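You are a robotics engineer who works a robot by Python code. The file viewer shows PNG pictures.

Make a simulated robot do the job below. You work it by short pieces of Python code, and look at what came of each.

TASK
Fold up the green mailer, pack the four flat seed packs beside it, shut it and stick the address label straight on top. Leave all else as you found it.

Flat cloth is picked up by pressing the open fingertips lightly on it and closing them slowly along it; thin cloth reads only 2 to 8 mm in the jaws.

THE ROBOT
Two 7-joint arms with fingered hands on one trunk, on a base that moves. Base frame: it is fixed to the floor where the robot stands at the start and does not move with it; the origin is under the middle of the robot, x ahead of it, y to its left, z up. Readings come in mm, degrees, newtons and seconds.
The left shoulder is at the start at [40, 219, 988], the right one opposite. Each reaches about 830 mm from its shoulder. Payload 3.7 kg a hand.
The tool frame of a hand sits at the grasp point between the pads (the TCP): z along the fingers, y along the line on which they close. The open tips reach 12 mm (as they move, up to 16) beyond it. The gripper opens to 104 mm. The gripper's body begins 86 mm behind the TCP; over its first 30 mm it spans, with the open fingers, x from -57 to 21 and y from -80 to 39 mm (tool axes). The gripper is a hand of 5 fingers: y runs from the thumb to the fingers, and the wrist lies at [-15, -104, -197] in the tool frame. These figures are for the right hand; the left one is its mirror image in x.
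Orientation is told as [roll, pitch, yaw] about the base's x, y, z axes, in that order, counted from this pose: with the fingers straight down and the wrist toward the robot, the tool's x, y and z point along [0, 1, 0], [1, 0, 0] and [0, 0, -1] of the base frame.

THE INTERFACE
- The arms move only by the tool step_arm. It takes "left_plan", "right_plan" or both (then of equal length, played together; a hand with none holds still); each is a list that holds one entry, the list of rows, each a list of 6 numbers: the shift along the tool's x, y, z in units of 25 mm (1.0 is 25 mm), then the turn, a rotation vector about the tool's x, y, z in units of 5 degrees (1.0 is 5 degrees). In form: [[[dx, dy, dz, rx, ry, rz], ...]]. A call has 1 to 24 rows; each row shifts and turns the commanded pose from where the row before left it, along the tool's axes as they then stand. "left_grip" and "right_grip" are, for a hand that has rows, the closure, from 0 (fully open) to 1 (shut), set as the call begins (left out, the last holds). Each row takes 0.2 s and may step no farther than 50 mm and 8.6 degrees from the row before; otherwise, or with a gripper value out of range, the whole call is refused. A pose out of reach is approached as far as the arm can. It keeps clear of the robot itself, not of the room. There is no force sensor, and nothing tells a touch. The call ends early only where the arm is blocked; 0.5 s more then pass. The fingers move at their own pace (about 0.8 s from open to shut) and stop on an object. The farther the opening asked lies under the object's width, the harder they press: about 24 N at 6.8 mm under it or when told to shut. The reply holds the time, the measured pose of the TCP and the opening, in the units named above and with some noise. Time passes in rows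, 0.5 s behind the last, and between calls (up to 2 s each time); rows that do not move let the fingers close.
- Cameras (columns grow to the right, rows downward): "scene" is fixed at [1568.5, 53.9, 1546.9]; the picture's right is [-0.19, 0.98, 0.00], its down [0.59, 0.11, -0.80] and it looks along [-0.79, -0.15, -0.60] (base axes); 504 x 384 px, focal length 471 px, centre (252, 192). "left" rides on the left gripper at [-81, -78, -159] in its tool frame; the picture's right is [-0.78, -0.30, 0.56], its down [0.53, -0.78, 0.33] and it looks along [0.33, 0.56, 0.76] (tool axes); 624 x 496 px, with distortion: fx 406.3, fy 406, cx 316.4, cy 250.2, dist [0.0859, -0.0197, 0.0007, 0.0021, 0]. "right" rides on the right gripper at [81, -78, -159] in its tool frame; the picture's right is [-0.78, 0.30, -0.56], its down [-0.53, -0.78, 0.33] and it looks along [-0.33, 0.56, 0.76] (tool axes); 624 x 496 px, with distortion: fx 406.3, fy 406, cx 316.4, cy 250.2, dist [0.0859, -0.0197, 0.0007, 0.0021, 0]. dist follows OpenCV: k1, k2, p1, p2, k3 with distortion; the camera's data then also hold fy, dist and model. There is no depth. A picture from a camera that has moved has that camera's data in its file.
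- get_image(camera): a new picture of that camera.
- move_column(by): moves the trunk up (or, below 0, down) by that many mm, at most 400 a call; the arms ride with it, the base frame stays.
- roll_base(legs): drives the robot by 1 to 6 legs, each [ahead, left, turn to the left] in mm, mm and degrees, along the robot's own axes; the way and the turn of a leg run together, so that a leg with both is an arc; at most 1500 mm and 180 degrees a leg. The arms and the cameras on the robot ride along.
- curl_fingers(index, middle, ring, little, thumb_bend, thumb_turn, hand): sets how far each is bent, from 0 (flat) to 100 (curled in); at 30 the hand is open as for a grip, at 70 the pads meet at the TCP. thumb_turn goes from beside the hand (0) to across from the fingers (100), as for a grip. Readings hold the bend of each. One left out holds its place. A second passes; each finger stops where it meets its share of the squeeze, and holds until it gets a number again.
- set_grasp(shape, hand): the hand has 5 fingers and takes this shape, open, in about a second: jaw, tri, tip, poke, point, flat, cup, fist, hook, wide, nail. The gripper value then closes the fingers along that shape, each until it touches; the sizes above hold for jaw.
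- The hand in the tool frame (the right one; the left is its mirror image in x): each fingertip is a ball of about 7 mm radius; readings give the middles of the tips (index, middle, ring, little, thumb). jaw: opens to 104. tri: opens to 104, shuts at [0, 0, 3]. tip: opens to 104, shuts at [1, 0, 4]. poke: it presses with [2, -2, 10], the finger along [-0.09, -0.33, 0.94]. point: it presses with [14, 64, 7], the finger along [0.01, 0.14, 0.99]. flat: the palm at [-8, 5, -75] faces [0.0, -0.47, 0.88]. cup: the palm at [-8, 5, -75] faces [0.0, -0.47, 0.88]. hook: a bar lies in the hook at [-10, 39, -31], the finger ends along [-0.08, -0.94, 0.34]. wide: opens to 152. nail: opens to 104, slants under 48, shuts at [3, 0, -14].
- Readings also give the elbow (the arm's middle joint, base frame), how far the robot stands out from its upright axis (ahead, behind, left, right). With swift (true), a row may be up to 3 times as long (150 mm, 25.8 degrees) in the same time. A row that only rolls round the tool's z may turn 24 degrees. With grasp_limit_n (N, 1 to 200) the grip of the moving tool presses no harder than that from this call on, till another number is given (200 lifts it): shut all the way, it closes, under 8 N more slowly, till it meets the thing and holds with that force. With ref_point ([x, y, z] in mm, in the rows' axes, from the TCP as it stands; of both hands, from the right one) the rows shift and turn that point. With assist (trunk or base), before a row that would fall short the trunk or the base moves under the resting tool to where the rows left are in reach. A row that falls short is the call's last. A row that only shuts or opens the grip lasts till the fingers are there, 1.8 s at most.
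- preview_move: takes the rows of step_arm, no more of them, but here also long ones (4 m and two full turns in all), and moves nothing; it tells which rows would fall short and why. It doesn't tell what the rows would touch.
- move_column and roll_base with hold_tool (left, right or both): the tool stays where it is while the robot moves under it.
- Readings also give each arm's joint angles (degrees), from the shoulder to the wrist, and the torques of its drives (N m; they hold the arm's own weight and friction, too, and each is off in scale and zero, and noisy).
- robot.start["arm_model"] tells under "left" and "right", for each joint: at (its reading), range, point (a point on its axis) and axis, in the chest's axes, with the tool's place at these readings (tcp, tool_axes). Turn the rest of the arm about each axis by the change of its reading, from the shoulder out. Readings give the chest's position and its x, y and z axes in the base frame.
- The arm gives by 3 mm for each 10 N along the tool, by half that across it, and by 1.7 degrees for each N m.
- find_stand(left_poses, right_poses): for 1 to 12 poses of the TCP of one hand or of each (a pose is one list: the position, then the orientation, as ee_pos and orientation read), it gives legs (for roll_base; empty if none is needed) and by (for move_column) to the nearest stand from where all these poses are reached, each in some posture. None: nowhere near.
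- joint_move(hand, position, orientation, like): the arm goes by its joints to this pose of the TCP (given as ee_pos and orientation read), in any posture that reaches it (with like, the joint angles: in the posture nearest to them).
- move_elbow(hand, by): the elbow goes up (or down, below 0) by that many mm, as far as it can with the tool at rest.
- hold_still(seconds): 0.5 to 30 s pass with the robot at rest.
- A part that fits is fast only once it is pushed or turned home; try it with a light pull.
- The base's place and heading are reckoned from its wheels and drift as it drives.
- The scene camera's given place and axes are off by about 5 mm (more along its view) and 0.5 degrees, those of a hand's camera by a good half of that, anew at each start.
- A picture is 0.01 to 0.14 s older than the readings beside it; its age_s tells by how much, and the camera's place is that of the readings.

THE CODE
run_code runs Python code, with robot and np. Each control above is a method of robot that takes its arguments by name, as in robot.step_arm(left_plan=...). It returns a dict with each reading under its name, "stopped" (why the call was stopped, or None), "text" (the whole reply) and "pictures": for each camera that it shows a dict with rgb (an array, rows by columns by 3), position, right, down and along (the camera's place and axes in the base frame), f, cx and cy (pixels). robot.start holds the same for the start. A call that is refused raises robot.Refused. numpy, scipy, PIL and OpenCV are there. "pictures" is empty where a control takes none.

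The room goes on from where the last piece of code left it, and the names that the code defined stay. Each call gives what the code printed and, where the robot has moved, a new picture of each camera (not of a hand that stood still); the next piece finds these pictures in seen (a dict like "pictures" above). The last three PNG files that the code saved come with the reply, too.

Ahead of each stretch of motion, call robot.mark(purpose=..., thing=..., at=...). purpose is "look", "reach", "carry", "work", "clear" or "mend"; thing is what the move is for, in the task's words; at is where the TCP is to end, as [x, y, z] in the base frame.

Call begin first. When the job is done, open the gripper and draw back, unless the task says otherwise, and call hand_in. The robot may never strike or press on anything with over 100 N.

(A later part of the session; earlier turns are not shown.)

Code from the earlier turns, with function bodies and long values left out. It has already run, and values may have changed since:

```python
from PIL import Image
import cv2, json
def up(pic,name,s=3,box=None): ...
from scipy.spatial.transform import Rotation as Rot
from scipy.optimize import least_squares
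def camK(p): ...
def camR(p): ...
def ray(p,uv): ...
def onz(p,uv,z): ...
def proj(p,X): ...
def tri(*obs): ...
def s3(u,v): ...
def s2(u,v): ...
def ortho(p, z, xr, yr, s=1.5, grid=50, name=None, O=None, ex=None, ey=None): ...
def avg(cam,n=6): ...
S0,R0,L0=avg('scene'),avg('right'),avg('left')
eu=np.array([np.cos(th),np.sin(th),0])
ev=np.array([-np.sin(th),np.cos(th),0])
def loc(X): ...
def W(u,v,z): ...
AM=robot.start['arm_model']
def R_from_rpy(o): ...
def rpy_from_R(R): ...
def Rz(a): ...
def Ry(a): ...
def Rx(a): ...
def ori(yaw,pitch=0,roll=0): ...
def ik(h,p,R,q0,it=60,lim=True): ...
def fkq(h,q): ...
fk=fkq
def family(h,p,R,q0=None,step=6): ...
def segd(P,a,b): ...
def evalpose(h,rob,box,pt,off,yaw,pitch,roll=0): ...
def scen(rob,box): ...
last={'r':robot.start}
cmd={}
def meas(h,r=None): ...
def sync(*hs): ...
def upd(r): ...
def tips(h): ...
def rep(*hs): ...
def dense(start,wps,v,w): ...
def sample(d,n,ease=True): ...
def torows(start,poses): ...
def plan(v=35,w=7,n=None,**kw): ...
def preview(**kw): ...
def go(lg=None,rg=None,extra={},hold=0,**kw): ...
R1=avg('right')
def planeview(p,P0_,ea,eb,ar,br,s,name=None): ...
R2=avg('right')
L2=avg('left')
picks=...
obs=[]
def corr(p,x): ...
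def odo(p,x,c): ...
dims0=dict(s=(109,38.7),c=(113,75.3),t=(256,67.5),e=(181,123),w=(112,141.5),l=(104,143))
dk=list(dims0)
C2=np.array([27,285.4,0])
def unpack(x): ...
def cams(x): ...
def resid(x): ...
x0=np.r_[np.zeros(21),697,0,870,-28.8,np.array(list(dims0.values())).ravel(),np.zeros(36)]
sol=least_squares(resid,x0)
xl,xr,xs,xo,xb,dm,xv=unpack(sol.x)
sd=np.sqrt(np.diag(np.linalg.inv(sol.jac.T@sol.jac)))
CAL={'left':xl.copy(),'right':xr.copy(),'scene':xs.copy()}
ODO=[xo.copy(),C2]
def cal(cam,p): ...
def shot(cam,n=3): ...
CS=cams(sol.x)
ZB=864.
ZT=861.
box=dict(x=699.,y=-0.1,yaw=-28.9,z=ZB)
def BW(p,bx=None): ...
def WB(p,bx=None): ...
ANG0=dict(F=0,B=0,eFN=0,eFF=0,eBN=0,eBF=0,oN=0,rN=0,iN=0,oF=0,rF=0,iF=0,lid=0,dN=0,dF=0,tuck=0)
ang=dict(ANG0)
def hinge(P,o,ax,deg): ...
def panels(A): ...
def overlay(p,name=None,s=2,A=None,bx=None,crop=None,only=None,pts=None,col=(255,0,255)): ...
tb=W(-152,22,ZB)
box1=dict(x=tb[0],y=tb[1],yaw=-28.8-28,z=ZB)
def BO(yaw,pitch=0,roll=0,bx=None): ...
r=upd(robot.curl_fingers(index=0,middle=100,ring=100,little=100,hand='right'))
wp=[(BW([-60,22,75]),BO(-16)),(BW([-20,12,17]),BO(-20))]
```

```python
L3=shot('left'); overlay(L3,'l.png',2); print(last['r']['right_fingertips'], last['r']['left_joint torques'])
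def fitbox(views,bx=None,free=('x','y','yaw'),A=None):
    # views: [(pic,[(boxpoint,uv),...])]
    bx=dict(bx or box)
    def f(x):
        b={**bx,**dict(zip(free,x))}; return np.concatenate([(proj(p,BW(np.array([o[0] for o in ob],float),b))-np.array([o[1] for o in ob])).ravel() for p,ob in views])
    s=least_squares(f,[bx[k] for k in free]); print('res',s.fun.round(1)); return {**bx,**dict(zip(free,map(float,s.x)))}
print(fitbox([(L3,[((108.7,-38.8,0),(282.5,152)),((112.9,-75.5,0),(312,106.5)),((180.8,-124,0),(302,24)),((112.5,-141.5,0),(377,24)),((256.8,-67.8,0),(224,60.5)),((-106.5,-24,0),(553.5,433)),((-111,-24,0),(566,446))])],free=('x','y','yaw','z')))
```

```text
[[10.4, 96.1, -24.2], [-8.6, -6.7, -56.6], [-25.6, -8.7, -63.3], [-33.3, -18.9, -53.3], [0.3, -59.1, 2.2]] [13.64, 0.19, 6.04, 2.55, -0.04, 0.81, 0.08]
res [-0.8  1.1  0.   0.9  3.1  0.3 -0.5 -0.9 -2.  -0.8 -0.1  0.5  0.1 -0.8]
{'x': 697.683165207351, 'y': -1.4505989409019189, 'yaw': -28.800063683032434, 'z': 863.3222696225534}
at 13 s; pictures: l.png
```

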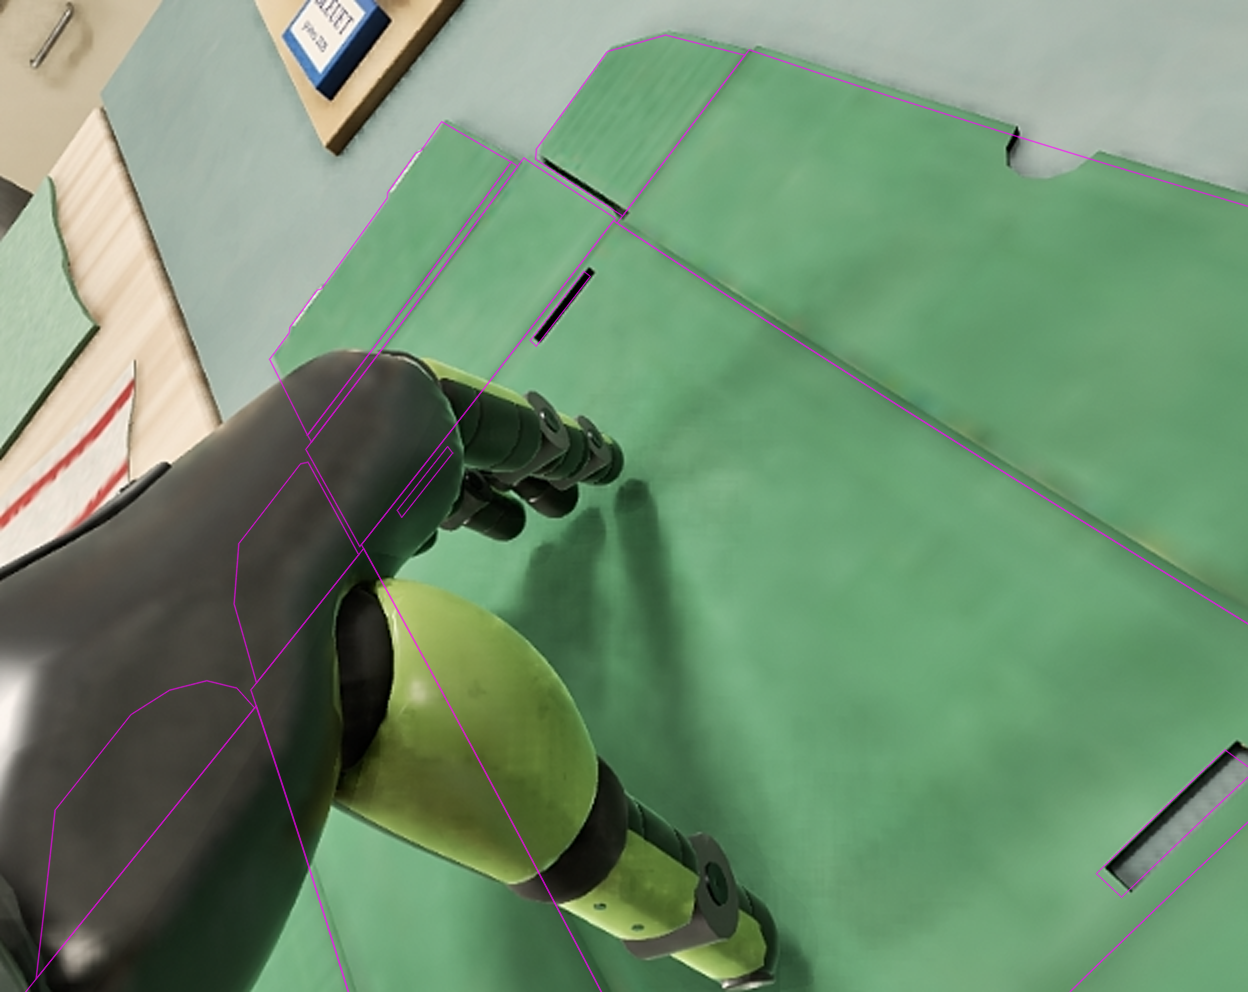

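```python
box.update(x=698.2,y=-1.0,yaw=-28.85,z=863.5); ZB=863.5
def chest(r=None):
    r=r or last['r']; return np.array(r['chest position']),np.array(r['chest axes']).T
def force(h,tau0,r=None):
    r=r or last['r']; P,Rm,pts,axs=fk(h,r[h+'_joint angles']); J=np.cross(axs,P-pts)/1000
    d=np.array(r[h+'_joint torques'])-tau0; w=np.array([1,1,1,1,3,3,3.])
    return -chest(r)[1]@np.linalg.lstsq(J*w[:,None],d*w,rcond=None)[0]
def nudge(h,d,n=2,**k):
    return go(**{h:[(cmd[h][0]+np.array(d,float),None)]},n=n,**k)
sync(); tauL=np.array(last['r']['left_joint torques'])
robot.mark(purpose='work',thing='green mailer',at=list(BW([-20,12,8])))
nudge('left',[0,0,-12],3); rep('left'); print(force('left',tauL),last['r']['left_fingertips'],WB(tips('left'))[:,2])
```

```text
left P [687.8  19.9 874.6] err [0.3 0.7 2.7] [-0.2 -0.4 -0.5] gap 103.4 bend [30.0, 31.0, 30.0, 30.0, 30.0, 97.0] 
   q [69.6, 9.3, -65.4, 39.1, 55.6, -49.8, 8.4] elbow [448.4, 341.6, 1099.7]
t 13.8 chest [28.5, 283.9, 1200.2] base [27.0, 285.4, -29.0]
[-0.2  0.5  2.9] [[-5.9, 57.2, 3.5], [10.8, 57.5, 3.9], [28.0, 60.0, -0.1], [42.6, 57.5, -19.4], [0.0, -59.2, 2.0]] [ 8.   7.8 12.  31.4  8.6]
at 14 s; pictures: scene, left
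```

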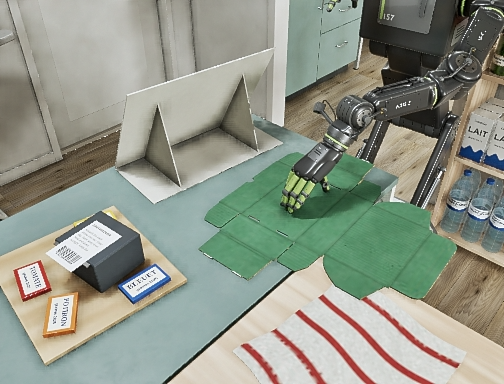

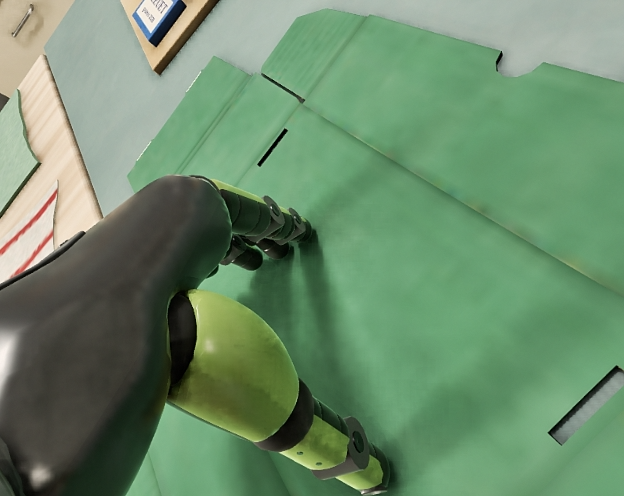

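```python
nudge('left',[0,0,-2],1); rep('left'); print(force('left',tauL),last['r']['left_fingertips'],WB(tips('left'))[:,2])
box0=dict(box); tb=W(-152,22,ZB); box1=dict(x=tb[0],y=tb[1],yaw=-28.8-28,z=ZB)
hp=WB(cmd['left'][0],box0); hR=Rz(-box0['yaw'])@cmd['left'][1]
def dragpose(t):
    tr=t**1.4; tv=min(1,t*1.3)
    l0=loc([box0['x'],box0['y'],0]); c=W(l0[0]+(-152-l0[0])*t,l0[1]+(22-l0[1])*tv,ZB)
    b=dict(x=c[0],y=c[1],z=ZB,yaw=box0['yaw']+(box1['yaw']-box0['yaw'])*tr); return b,(BW(hp,b),Rz(b['yaw'])@hR)
robot.mark(purpose='carry',thing='green mailer',at=list(dragpose(1)[1][0]))
go(left=[dragpose(t)[1] for t in (.15,.3)],v=14); rep('left'); print(force('left',tauL))
overlay(shot('scene',2),'s.png',3,bx=dragpose(.3)[0]); overlay(shot('left',1),'l.png',2,bx=dragpose(.3)[0]);
```

```text
left P [687.9  20.4 873.9] err [0.4 1.2 4. ] [-0.4 -0.6 -0.4] gap 103.1 bend [30.0, 31.0, 30.0, 30.0, 30.0, 97.0] 
   q [69.4, 9.3, -65.4, 39.1, 55.5, -49.2, 8.5] elbow [444.8, 338.1, 1095.1]
t 14.5 chest [28.5, 283.9, 1201.1] base [26.9, 285.4, -29.0]
[0.1 0.1 4.8] [[-5.9, 57.2, 3.5], [10.8, 57.5, 3.9], [28.0, 60.0, -0.1], [42.6, 57.5, -19.4], [0.0, -59.2, 2.0]] [ 7.6  7.4 11.6 31.   7.6]
left P [652.8  50.  873.4] err [-0.4  0.5  3.5] [-0.4 -0.3 -0.2] gap 103.3 bend [30.0, 29.0, 30.0, 30.0, 26.0, 97.0] 
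   q [65.5, 20.7, -67.5, 60.8, 55.1, -52.9, 13.7] elbow [455.7, 401.4, 1080.1]
t 16.0 chest [29.0, 282.2, 1198.6] base [27.0, 285.4, -29.0]
[ 2.6 -3.2  2.8]
at 16 s; pictures: scene, left, s.png, l.png
```

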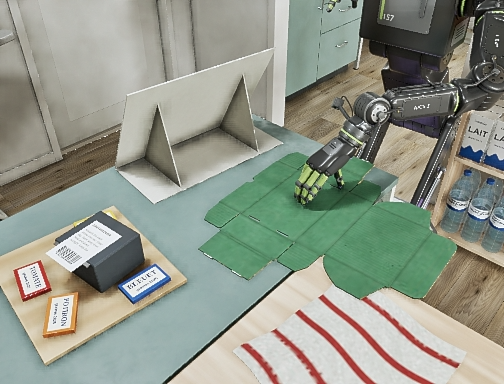

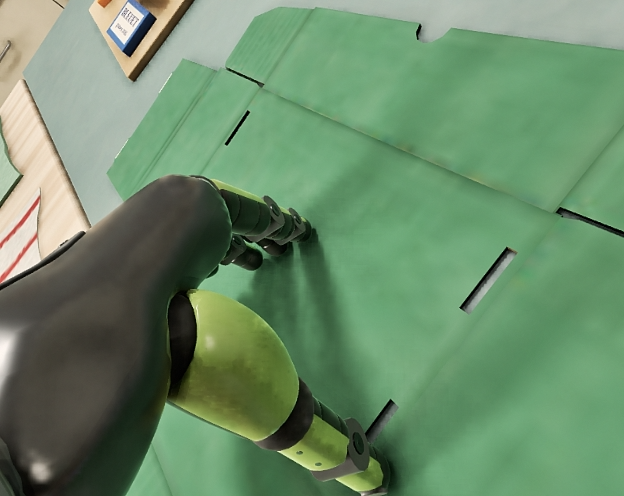

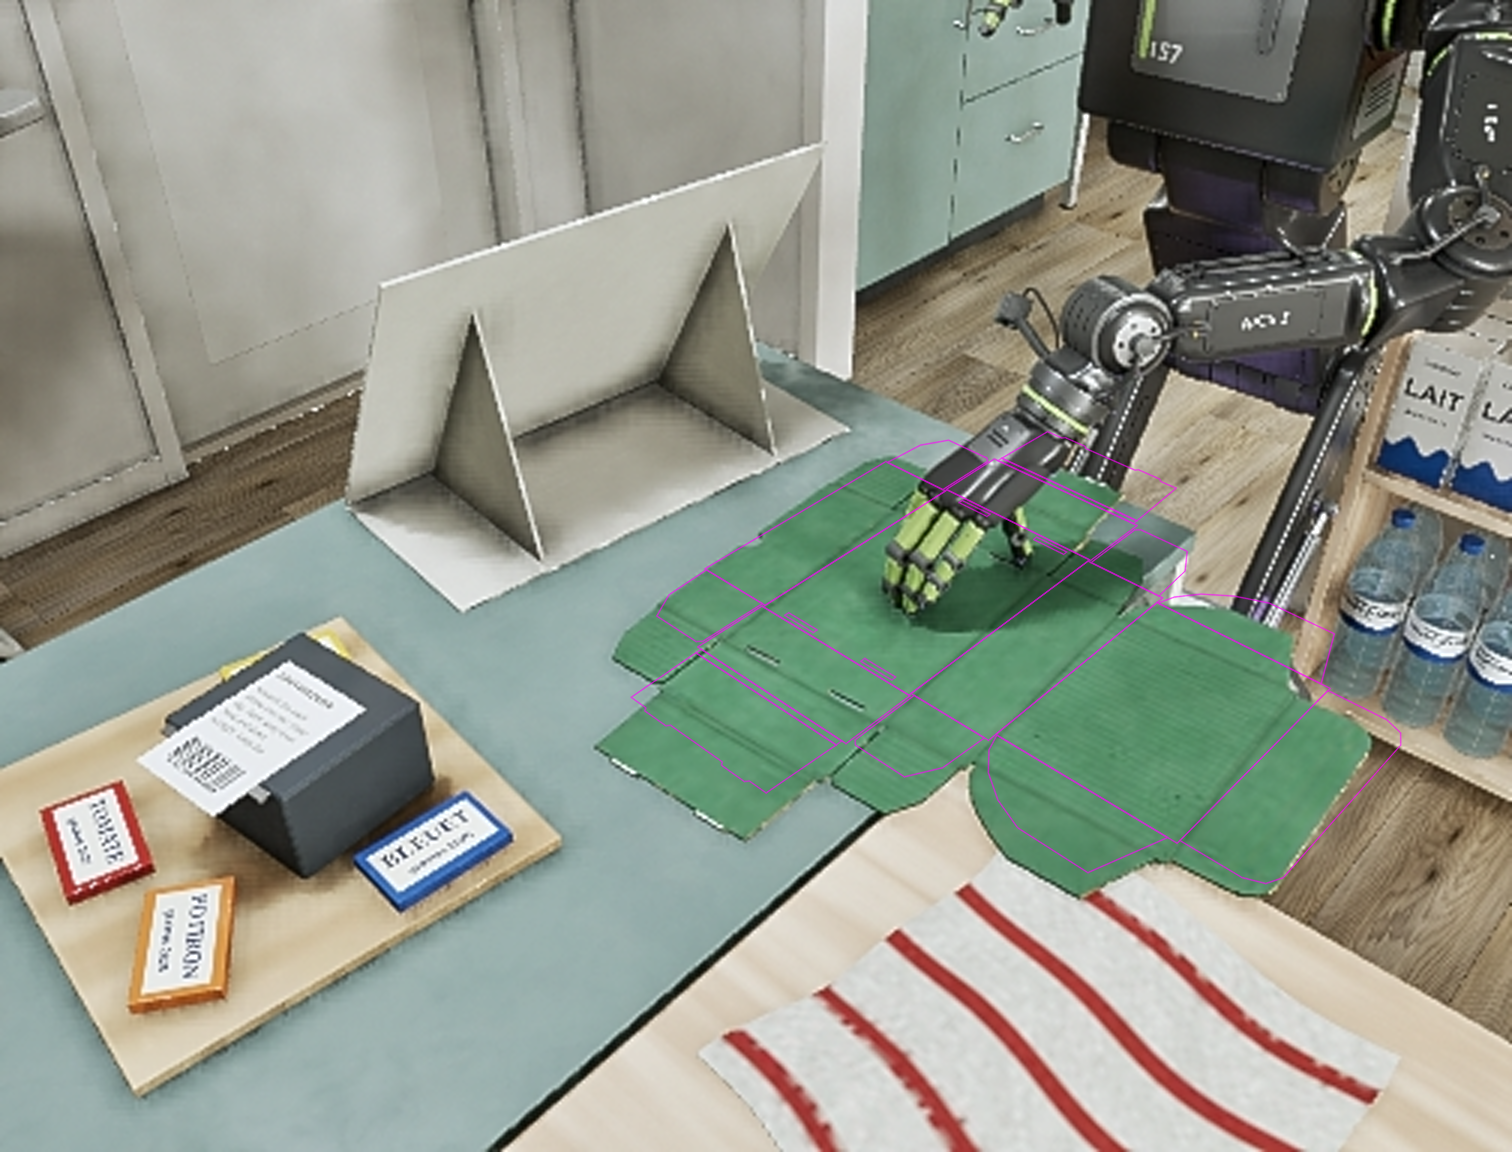

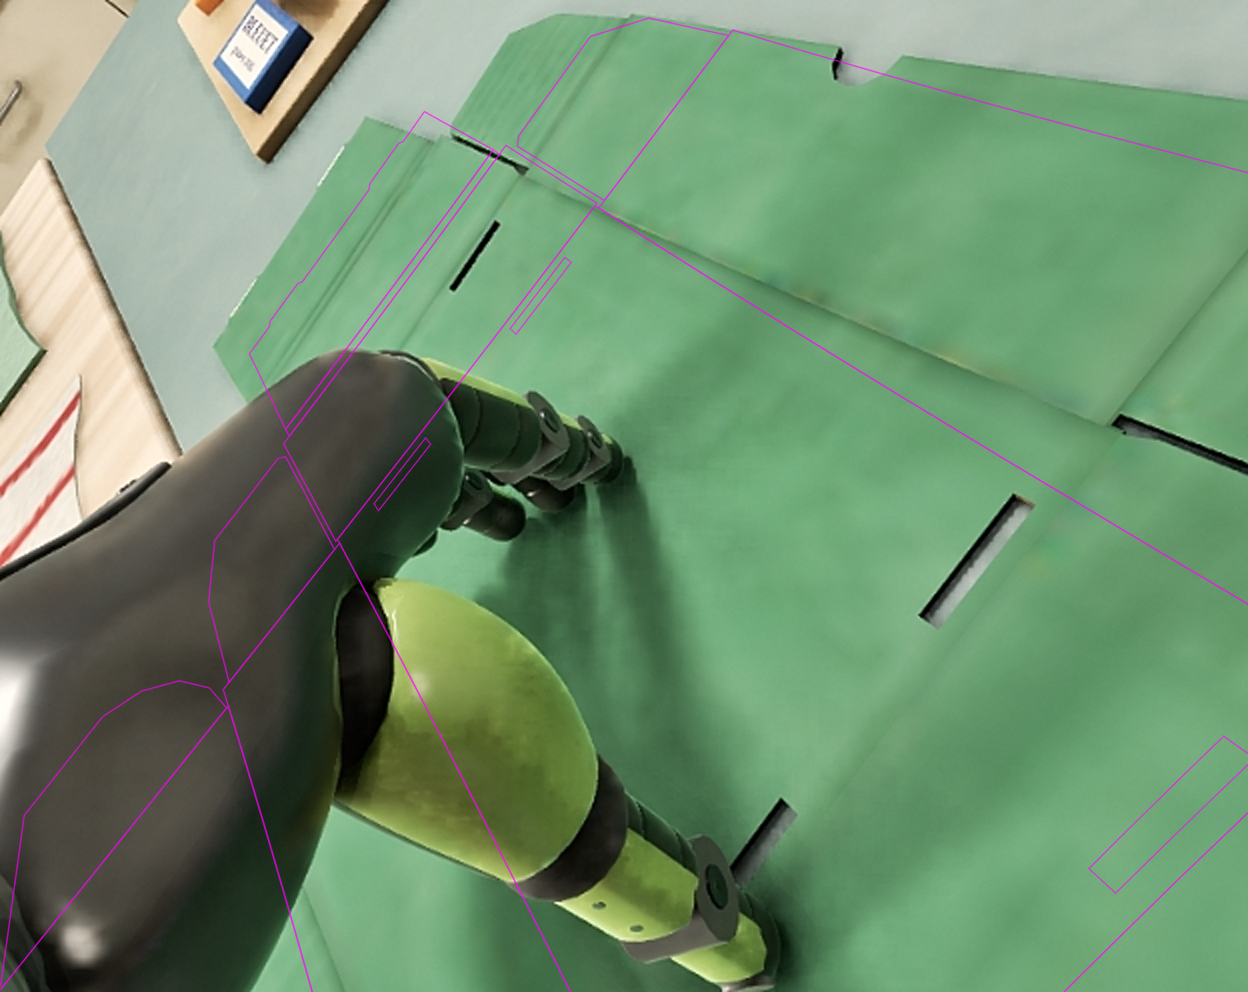

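```python
R3=shot('right')
a=[np.array(Image.fromarray(p['rgb']).crop(b).resize((700,700),Image.LANCZOS)) for p,b in [(L0,(310,406,400,496)),(L0,(235,180,325,270)),(R2,(235,400,325,490)),(R3,(345,115,435,205))]]
Image.fromarray(np.vstack([np.hstack(a[:2]),np.hstack(a[2:])])).save('s.png')
print(last['r']['left_fingertips'],WB(tips('left')))
def toolpix(p,h,X):
    P,R=meas(h); return proj(p,P+np.array(X,float)@R.T)
print(toolpix(R3,'right',last['r']['right_fingertips']))
```

```text
[[-5.9, 57.2, 3.5], [10.7, 59.5, 2.7], [28.0, 60.0, -0.1], [42.6, 57.5, -19.4], [0.5, -60.2, 1.1]] [[ -15.    -6.8    7. ]
 [  -5.9    7.3    7.9]
 [   1.8   22.7   10.8]
 [   5.5   37.    30.1]
 [-118.7   48.7    8.2]]
[[377.4 156.3]
 [412.9 327. ]
 [459.1 351.4]
 [487.3 365.8]
 [265.2 462.2]]
at 16 s; pictures: s.png
```

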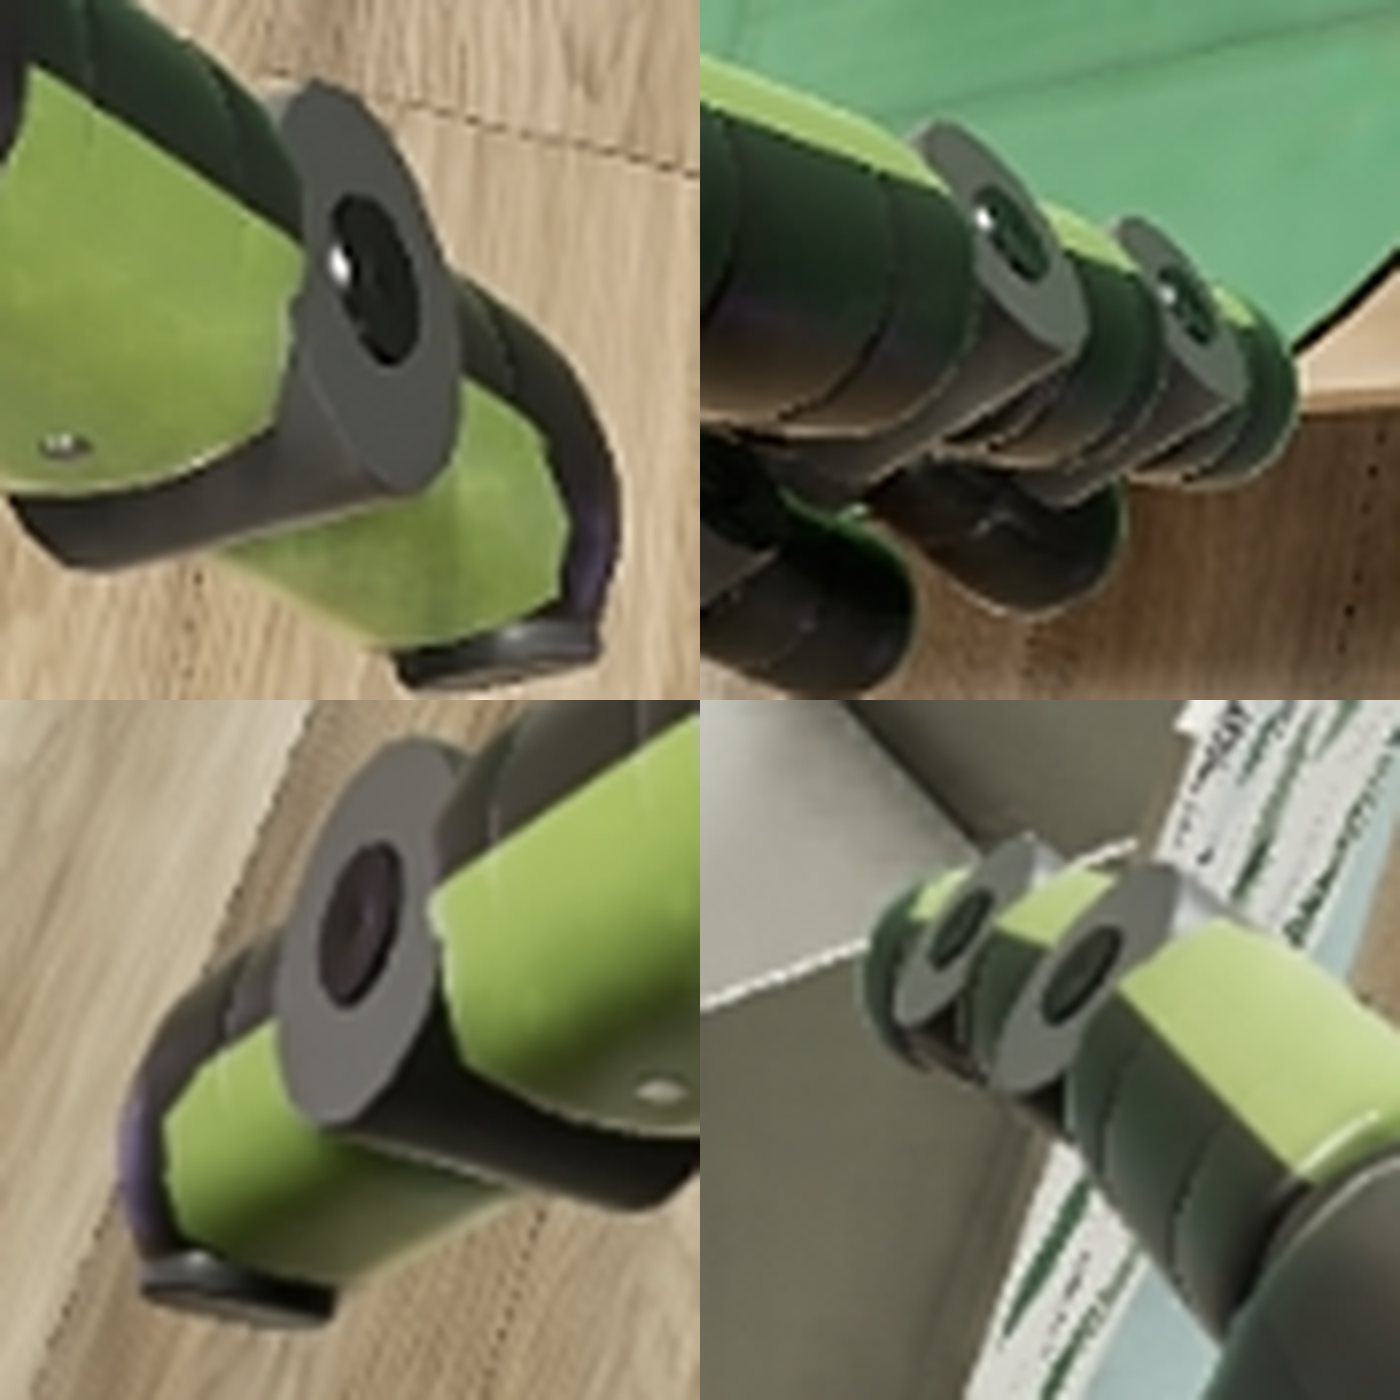

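```python
robot.mark(purpose='mend',thing='green mailer',at=list(BW([-15,8,2])))
r=upd(robot.set_grasp(shape='wide',hand='left')); print(r['left_fingertips'],r['left_bend'],r['left_finger_gap']); rep('left'); print(WB(tips('left')))
```

```text
[[-5.8, 81.8, -13.7], [10.7, 81.6, -11.9], [27.8, 78.6, -13.5], [44.3, 72.2, -31.7], [0.0, -82.9, -13.9]] [14.0, 17.0, 16.0, 7.0, 0.0, 100.0] 151.2
left P [651.3  53.5 868.7] err [-1.9  4.  -1.2] [ 0.2  0.3 -0.1] gap 151.2 bend [14.0, 17.0, 16.0, 7.0, 0.0, 100.0] 
   q [65.4, 20.6, -67.6, 60.4, 55.4, -53.3, 13.4] elbow [456.6, 401.1, 1079.7]
t 16.9 chest [29.4, 283.5, 1198.2] base [26.9, 285.4, -29.0]
[[   4.4  -14.7   18.6]
 [  11.1    0.3   16.9]
 [  15.6   17.1   18.5]
 [  16.8   34.7   36.8]
 [-142.5   60.    19.4]]
at 17 s; pictures: scene, left
```

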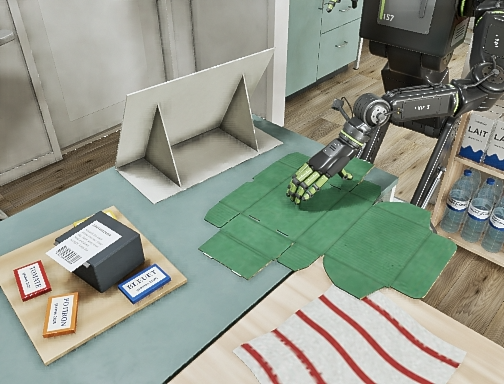

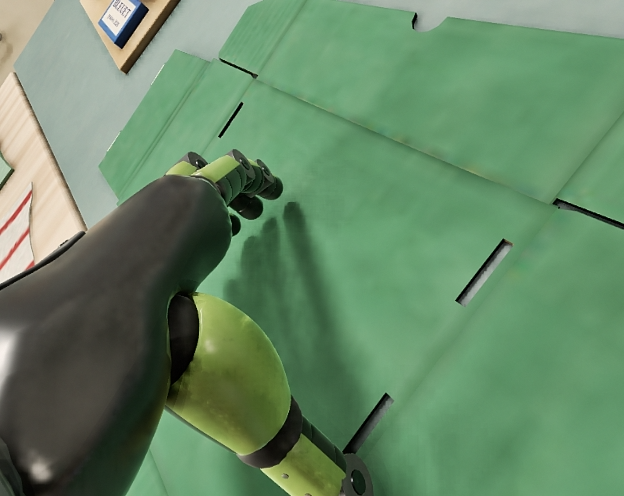

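```python
print('force change since hover baseline',force('left',tauL))
sync()
go(left=[(BW([-30,12,3]),BO(-22)),(BW([-18,8,-3]),BO(-20))],v=12); rep('left'); print(WB(tips('left')))
tauL=np.array(last['r']['left_joint torques']); sync('left')
hz=WB(tips('left'))[:,2]; nudge('left',[0,0,-(np.sort(hz)[1]-7+4)],2); rep('left'); print(force('left',tauL),WB(tips('left')),last['r']['left_fingertips'])
```

```text
force change since hover baseline [ 0.2 -1.2 -1.1]
left P [690.1  13.4 862.1] err [ 3.8 -1.3  1.6] [ 0.1 -0.2 -0. ] gap 151.7 bend [14.0, 16.0, 13.0, 2.0, 0.0, 100.0] 
   q [69.9, 6.1, -65.7, 32.7, 57.6, -47.3, 5.3] elbow [440.1, 321.7, 1097.6]
t 18.4 chest [29.1, 282.1, 1198.3] base [27.0, 285.4, -29.0]
[[ 61.8 -25.3  13. ]
 [ 67.7  -9.4  12.8]
 [ 73.5   6.7  15.9]
 [ 72.   25.8  33.5]
 [-91.7  37.5  13.3]]
left P [688.4  11.1 854.6] err [-1.7 -2.3  2.5] [-0.5 -0.5  0. ] gap 151.7 bend [14.0, 15.0, 13.0, 1.0, 0.0, 100.0] 
   q [69.4, 5.2, -65.4, 30.7, 57.7, -45.6, 4.3] elbow [435.9, 321.1, 1095.5]
t 19.2 chest [28.6, 284.1, 1198.2] base [26.9, 285.4, -29.0]
[ 2.6 -0.9  3.2] [[ 61.2 -28.1   6.5]
 [ 68.  -12.    6.4]
 [ 72.9   3.9   9.5]
 [ 71.8  21.5  26.8]
 [-93.8  35.2   6.2]] [[-5.9, 82.9, -14.4], [11.5, 83.7, -14.2], [28.2, 82.9, -17.2], [44.4, 76.1, -34.5], [0.4, -84.4, -16.1]]
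at 19 s; pictures: scene, left
```

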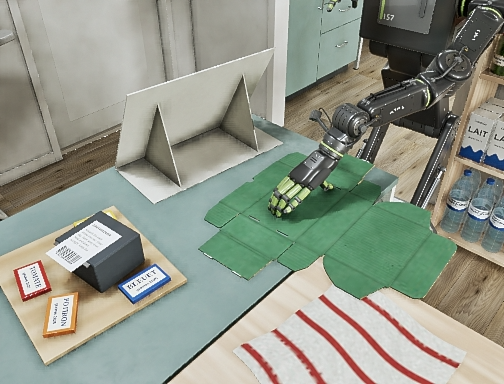

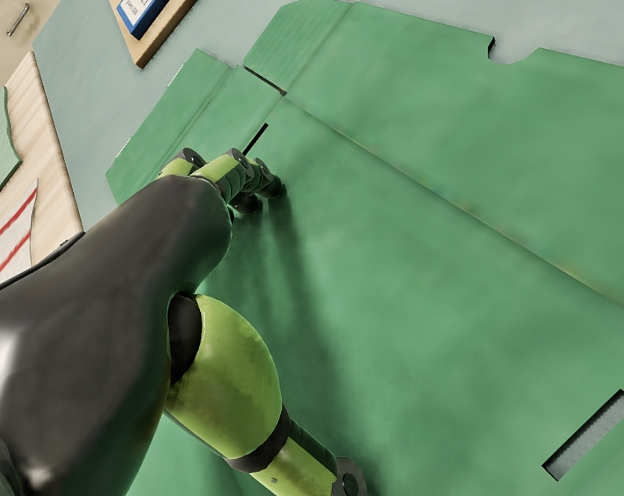

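```python
hp=WB(cmd['left'][0],box0); hR=Rz(-box0['yaw'])@cmd['left'][1]
robot.mark(purpose='carry',thing='green mailer',at=list(dragpose(1)[1][0]))
go(left=[dragpose(t)[1] for t in (.08,.16)],v=10); rep('left'); print(force('left',tauL),last['r']['left_fingertips'])
overlay(shot('left',1),'l.png',1.5,bx=dragpose(.16)[0]);
```

```text
left P [670.3  26.2 855.4] err [-1.  -3.2  3.3] [-0.9 -0.2  0.2] gap 151.7 bend [14.0, 15.0, 13.0, 1.0, 0.0, 100.0] 
   q [66.1, 13.0, -66.3, 46.9, 54.7, -49.0, 10.7] elbow [447.3, 362.7, 1080.8]
t 20.4 chest [30.1, 282.2, 1199.0] base [27.0, 285.4, -29.0]
[ 3.4 -2.9  2.5] [[-5.9, 82.9, -14.4], [11.5, 83.7, -14.2], [28.2, 82.9, -17.2], [44.5, 76.2, -36.4], [0.4, -84.4, -16.1]]
at 20 s; pictures: scene, left, l.png
```

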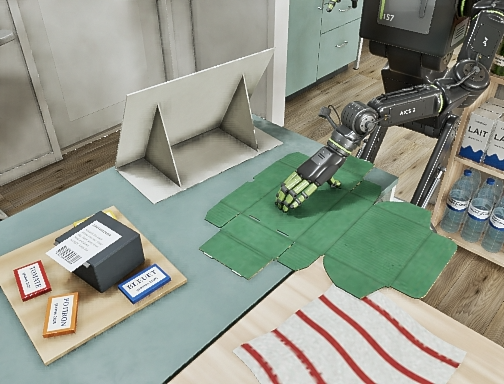

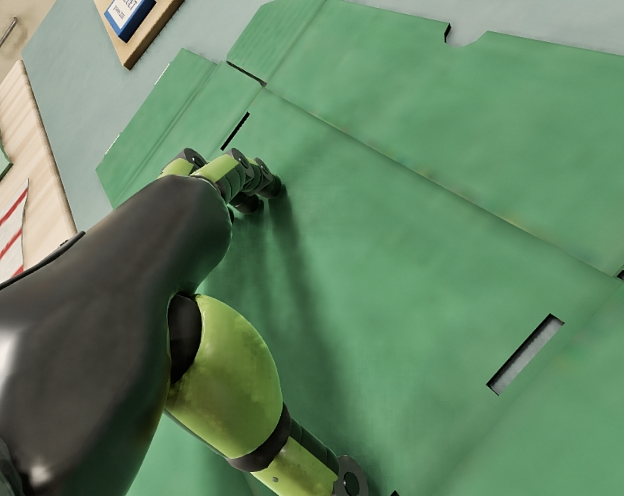

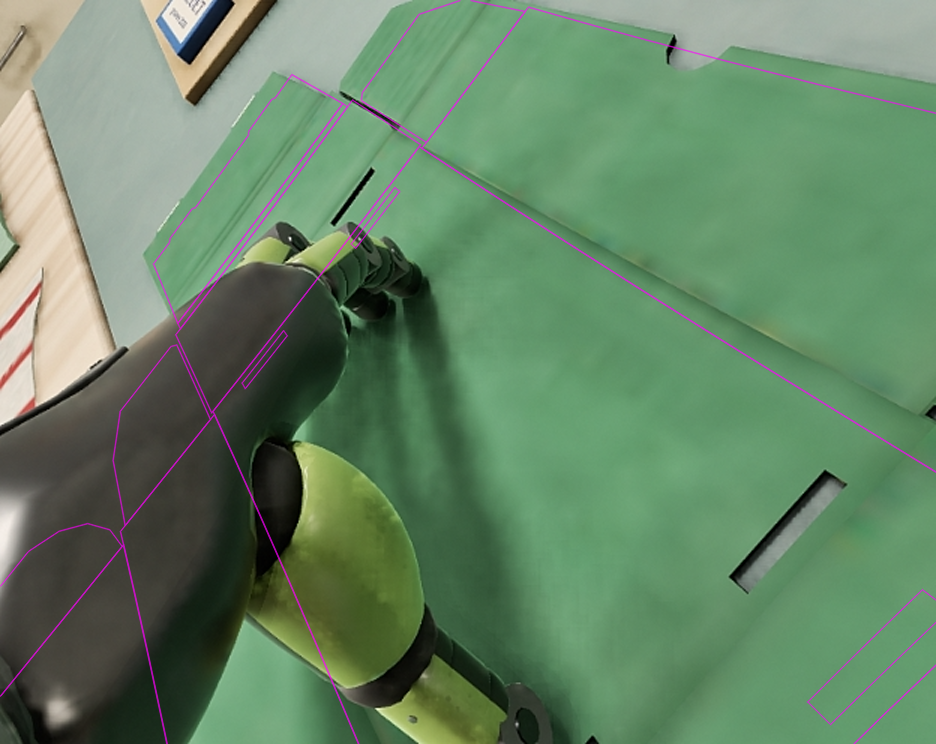

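```python
pin=np.array([-142,232,4.])
wp=[(BW([-75,40,40]),BO(-15,-8)),(BW([-185,160,65]),BO(-6,-45)),(BW([-222,228,22]),BO(0,-76)),(BW([-185,232,11]),BO(0,-78))]
preview(left=wp+[(BW(pin),BO(0,-78)),(BW(pin,box1),BO(0,-78,0,box1))])
robot.mark(purpose='reach',thing='green mailer',at=list(BW(pin)))
nudge('left',[0,0,14],1)
go(left=wp,v=38,w=8,lg=0.6); rep('left'); print(WB(tips('left')))
L4=shot('left'); overlay(L4,'l.png',2);
```

```text
rows 20 ['every row is in reach', 'left fingertips at the last pose, as now bent (base frame): [[686.0, 331.0, 948.0], [700.0, 340.0, 949.0], [713.0, 352.0, 949.0], [716.0, 378.0, 946.0], [671.0, 364.0, 785.0]]']
left P [645.8 290.9 873.1] err [-2.3 -0.6 -1.4] [-0.2 -0.1 -0.2] gap 60.3 bend [47.0, 47.0, 47.0, 47.0, 47.0, 100.0] 
   q [7.3, 41.2, -41.3, 80.8, -112.2, -57.7, 152.8] elbow [303.2, 606.8, 960.7]
t 24.1 chest [28.3, 284.6, 1199.9] base [27.0, 285.4, -29.0]
[[-174.5  224.3   44.7]
 [-175.1  241.6   45. ]
 [-179.4  257.3   46.5]
 [-189.8  272.    47.9]
 [-191.4  230.   -28.3]]
at 24 s; pictures: scene, left, l.png
```

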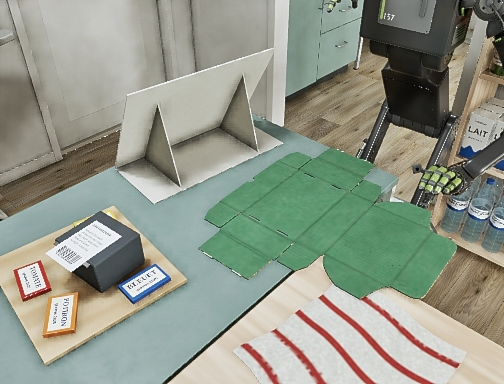

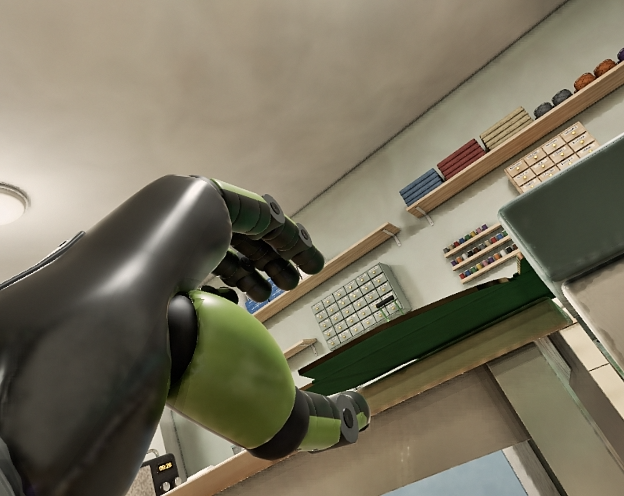

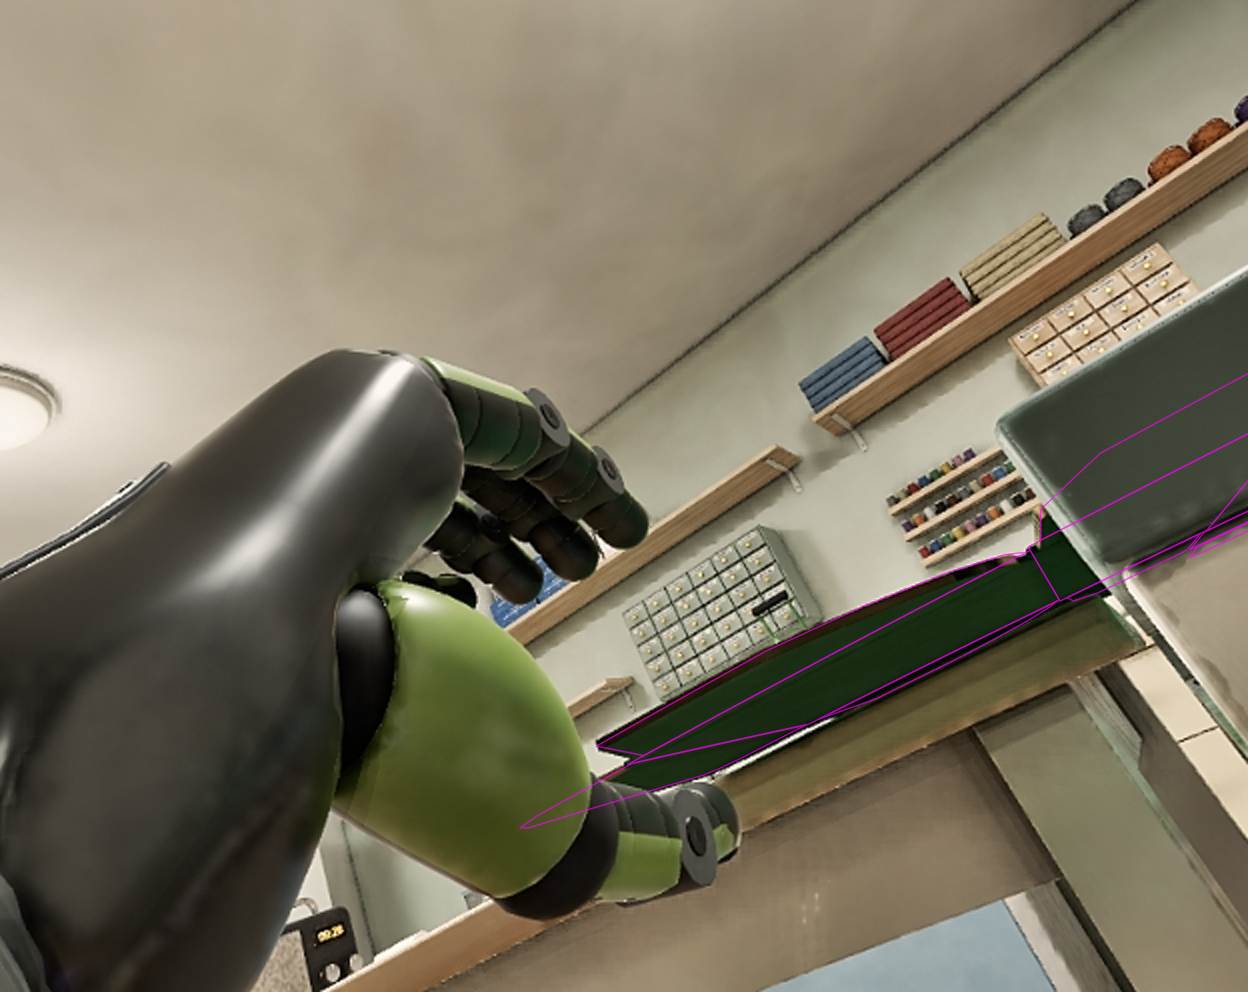

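```python
go(left=[(BW(pin),BO(0,-78))],v=18)
go(left=[(cmd['left'][0],None)],n=1,lg=1.0); rep('left'); print(WB(tips('left')))
hp=WB(cmd['left'][0],box0); hR=Rz(-box0['yaw'])@cmd['left'][1]
preview(left=[dragpose(t)[1] for t in (.2,.4,.7,1)],v=14)
robot.mark(purpose='carry',thing='green mailer',at=list(dragpose(1)[1][0]))
go(left=[dragpose(t)[1] for t in (.2,.4)],v=14); rep('left')
overlay(shot('scene',2),'s.png',3,bx=dragpose(.4)[0]);
```

```text
left P [682.  269.1 864.7] err [-3.8 -1.6 -2.8] [ 0.  -0.1 -0.2] gap 0.0 bend [70.0, 71.0, 71.0, 45.0, 68.0, 100.0] 
   q [15.3, 36.8, -43.8, 70.1, -114.5, -56.4, 157.3] elbow [326.1, 572.5, 955.0]
t 28.8 chest [27.9, 284.7, 1199.9] base [27.0, 285.4, -29.0]
[[-139.9  222.     3.4]
 [-140.9  238.4    3.4]
 [-143.   255.6    2.9]
 [-147.1  271.8   43.9]
 [-143.1  228.4   -7.9]]
rows 8 ['left hand would fall short: row 5, 6, 7, 8 (row 5: joint 7 at its end (1 is at the shoulder); short by 5.0 mm and 2.0 degrees; another posture of the arm reaches the last pose; with assist the robot looks for a place from which the rows are in reach)', 'left fingertips at the last pose, as now bent (base frame): [[685.0, 329.0, 866.0], [699.0, 339.0, 866.0], [712.0, 350.0, 865.0], [723.0, 363.0, 906.0], [689.0, 335.0, 854.0]]']
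left P [672.5 308.2 864. ] err [-1.7 -1.  -3.5] [-0.4 -0.2  0.1] gap 0.0 bend [70.0, 71.0, 71.0, 45.0, 68.0, 100.0] 
   q [14.3, 44.6, -47.7, 69.5, -119.0, -60.1, 170.5] elbow [335.6, 608.4, 975.7]
t 30.5 chest [28.1, 285.1, 1199.9] base [27.0, 285.4, -29.0]
at 31 s; pictures: scene, left, s.png
```

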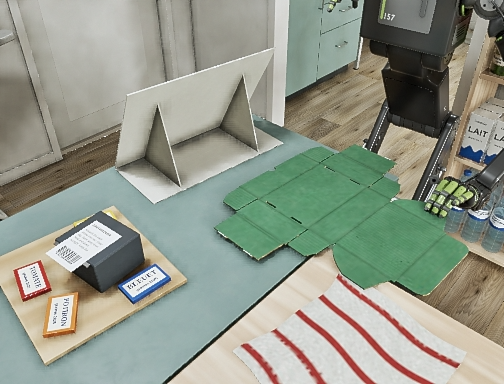

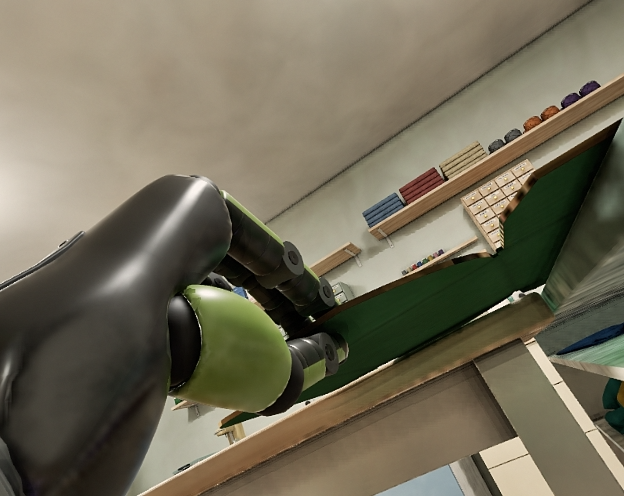

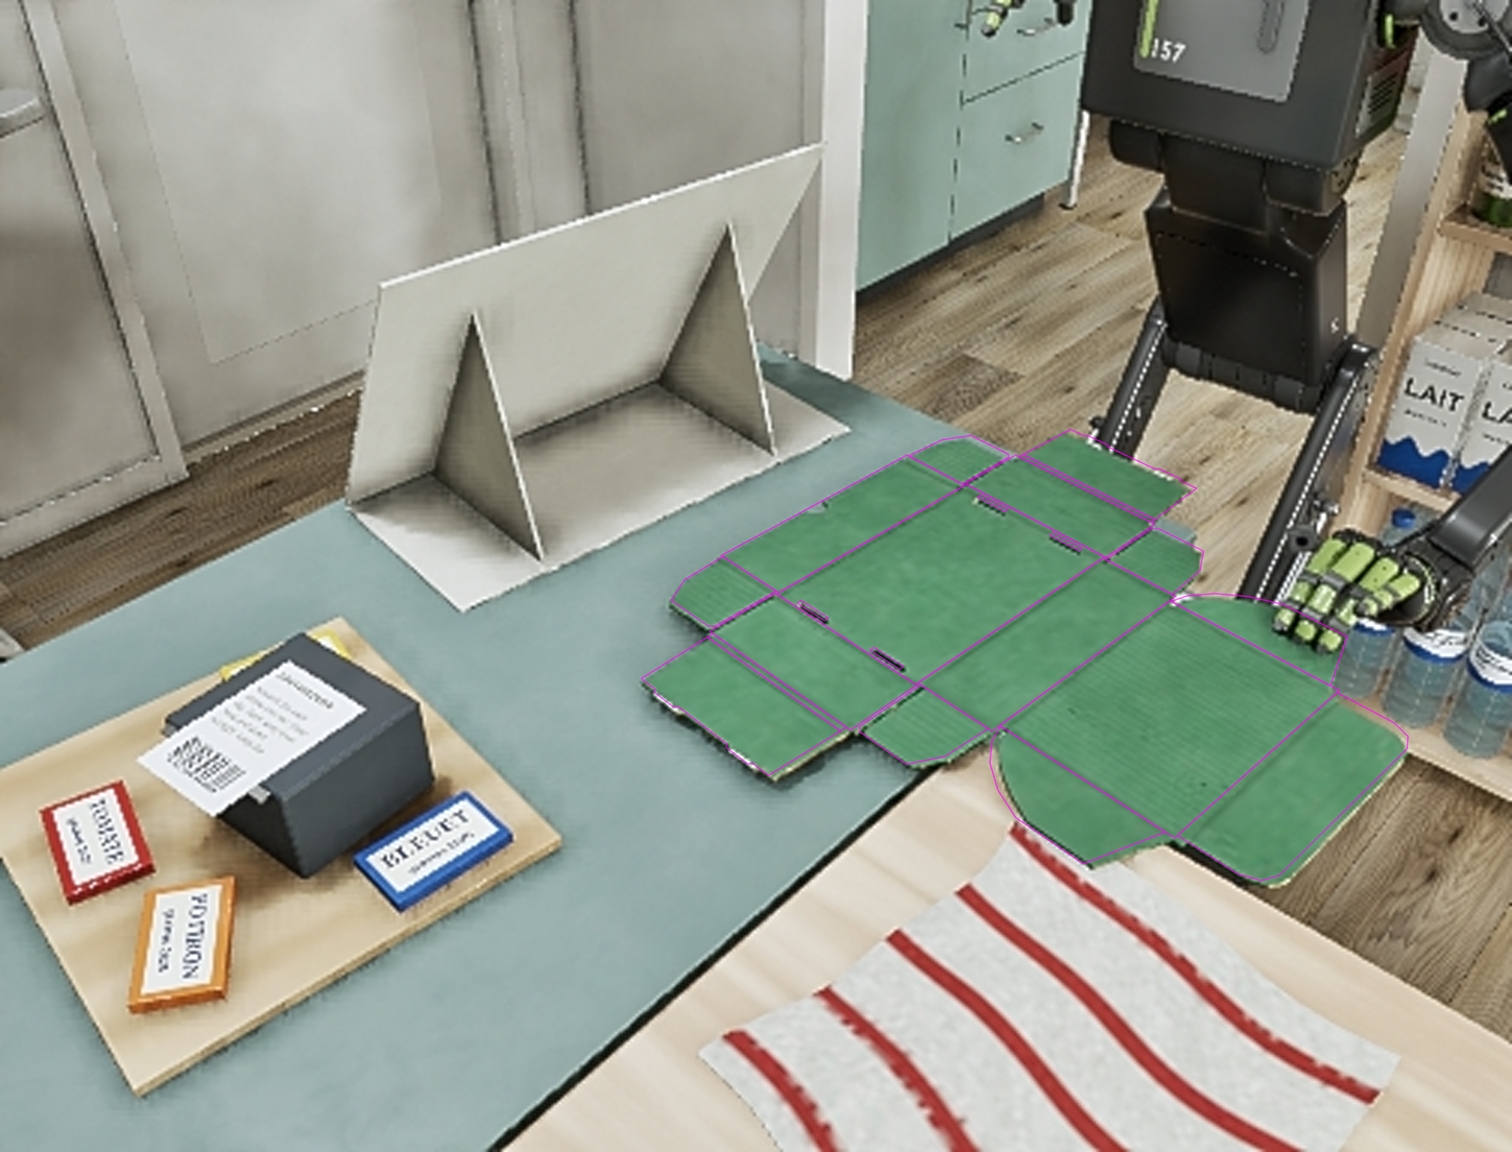

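```python
def fam(h,pose,q0=None,every=3):
    c,Rc=chest(); F=family(h,Rc.T@(pose[0]-c),Rc.T@pose[1],q0 if q0 is not None else last['r'][h+'_joint angles'])
    for q in F[::every]: print(q.round(),loc(Rc@fk(h,q)[2][3]+c).round())
fam('left',cmd['left']); print(); fam('left',dragpose(1)[1])
```

```text
[  66.   41. -144.   70.  -61.  -99.  171.] [-466.  347. 1084.]
[  60.   46. -131.   70.  -69.  -93.  168.] [-488.  363. 1073.]
[  53.   49. -118.   70.  -77.  -87.  166.] [-510.  373. 1061.]
[  46.   51. -105.   70.  -85.  -82.  165.] [-531.  380. 1047.]
[ 38.  51. -91.  70. -92. -77. 165.] [-551.  382. 1033.]
[ 30.  51. -78.  70. -99. -71. 166.] [-570.  380. 1017.]
[  23.   49.  -64.   70. -107.  -66.  167.] [-588.  375. 1001.]
[  16.   47.  -52.   70. -116.  -61.  169.] [-606.  366.  984.]

[  59.   43. -140.   46.  100.   96.   19.] [-484.  352. 1062.]
[  55.   46. -127.   46.   90.   91.   18.] [-499.  361. 1055.]
[  50.   48. -113.   46.   80.   87.   19.] [-514.  368. 1047.]
[  44.   49. -100.   46.   71.   83.   20.] [-529.  371. 1037.]
[ 38.  49. -86.  46.  61.  79.  21.] [-542.  372. 1026.]
[ 33.  48. -73.  46.  52.  76.  24.] [-555.  370. 1014.]
[ 28.  47. -59.  46.  42.  73.  26.] [-566.  365. 1001.]
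[ 23.  44. -47.  46.  31.  70.  30.] [-576.  358.  988.]
[ 20.  41. -34.  46.  20.  69.  34.] [-584.  347.  975.]
[ 17.  38. -22.  46.   8.  68.  39.] [-589.  334.  962.]
[ 16.  34. -11.  46.  -5.  67.  44.] [-591.  319.  949.]
[ 15.  29.   0.  46. -17.  68.  49.] [-590.  302.  939.]
[ 16.  25.  11.  46. -30.  70.  53.] [-586.  283.  930.]
[ 17.  20.  22.  46. -42.  73.  58.] [-578.  264.  924.]
[ 19.  16.  33.  46. -55.  77.  61.] [-567.  246.  922.]
[ 23.  13.  44.  46. -67.  81.  64.] [-552.  229.  923.]
[ 26.   9.  55.  46. -79.  86.  65.] [-536.  214.  927.]
[ 31.   7.  67.  46. -91.  92.  66.] [-518.  203.  935.]
[  35.    6.   78.   46. -103.   97.   65.] [-499.  197.  946.]
[  40.    5.   90.   46. -115.  102.   63.] [-482.  194.  960.]
[  45.    6.  101.   46. -127.  106.   61.] [-466.  196.  974.]
[  49.    7.  112.   46. -139.  110.   57.] [-452.  202.  990.]
[  53.    9.  123.   46. -152.  112.   53.] [-441.  212. 1005.]
at 31 s; pictures: none, as the robot has not moved
```

```python
qn=np.array(last['r']['left_joint angles']); rg=np.array(AM['left']['range'])
def minq7(pose,du,dv,dz=0):
    c,Rc=chest(); c=c+du*eu+dv*ev+[0,0,dz]
    save=AM['left']['range'][6]; AM['left']['range'][6]=[-172,260]
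    F=family('left',Rc.T@(pose[0]-c),Rc.T@pose[1],qn); AM['left']['range'][6]=save
    F=[q for q in F if q[5]<0]
    if not F: return None
    q=min(F,key=lambda q:q[6]); return q.round()
def boxpose(u,v,ph):
    c=W(u,v,ZB); b=dict(x=c[0],y=c[1],z=ZB,yaw=-28.8+ph); return b,(BW(hp,b),Rz(b['yaw'])@hR)
for (u,v,ph) in [(-152,22,-28),(-165,20,-20),(-175,18,-15),(-185,15,-10)]:
    for du,dv in [(0,0),(0,100),(0,180),(40,120)]:
        print((u,v,ph),(du,dv),minq7(boxpose(u,v,ph)[1],du,dv))
```

```text
(-152, 22, -28) (0, 0) [  55.   45. -128.   46.  -89.  -92.  198.]
(-152, 22, -28) (0, 100) [  58.   44. -125.   63.  -90.  -86.  180.]
(-152, 22, -28) (0, 180) [  55.   40. -118.   70.  -90.  -81.  169.]
(-152, 22, -28) (40, 120) [  58.   47. -127.   74.  -90.  -89.  172.]
(-165, 20, -20) (0, 0) [  52.   56. -121.   68.  -91.  -90.  180.]
(-165, 20, -20) (0, 100) [  52.   51. -118.   80.  -89.  -87.  163.]
(-165, 20, -20) (0, 180) [  45.   45. -107.   84.  -91.  -82.  152.]
(-165, 20, -20) (40, 120) [  51.   52. -121.   88.  -90.  -91.  156.]
(-175, 18, -15) (0, 0) [  47.   60. -116.   78.  -91.  -92.  170.]
(-175, 18, -15) (0, 100) [  43.   53. -110.   88.  -91.  -88.  154.]
(-175, 18, -15) (0, 180) [  40.   45. -104.   91.  -90.  -85.  142.]
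(-175, 18, -15) (40, 120) [  45.   53. -118.   94.  -89.  -95.  147.]
(-185, 15, -10) (0, 0) [  42.   62. -113.   87.  -90.  -94.  160.]
(-185, 15, -10) (0, 100) [  38.   54. -107.   95.  -90.  -92.  144.]
(-185, 15, -10) (0, 180) [  35.   44. -102.   96.  -89.  -90.  133.]
(-185, 15, -10) (40, 120) [  40.   52. -116.  100.  -90.  -99.  138.]
at 31 s; pictures: none, as the robot has not moved
```

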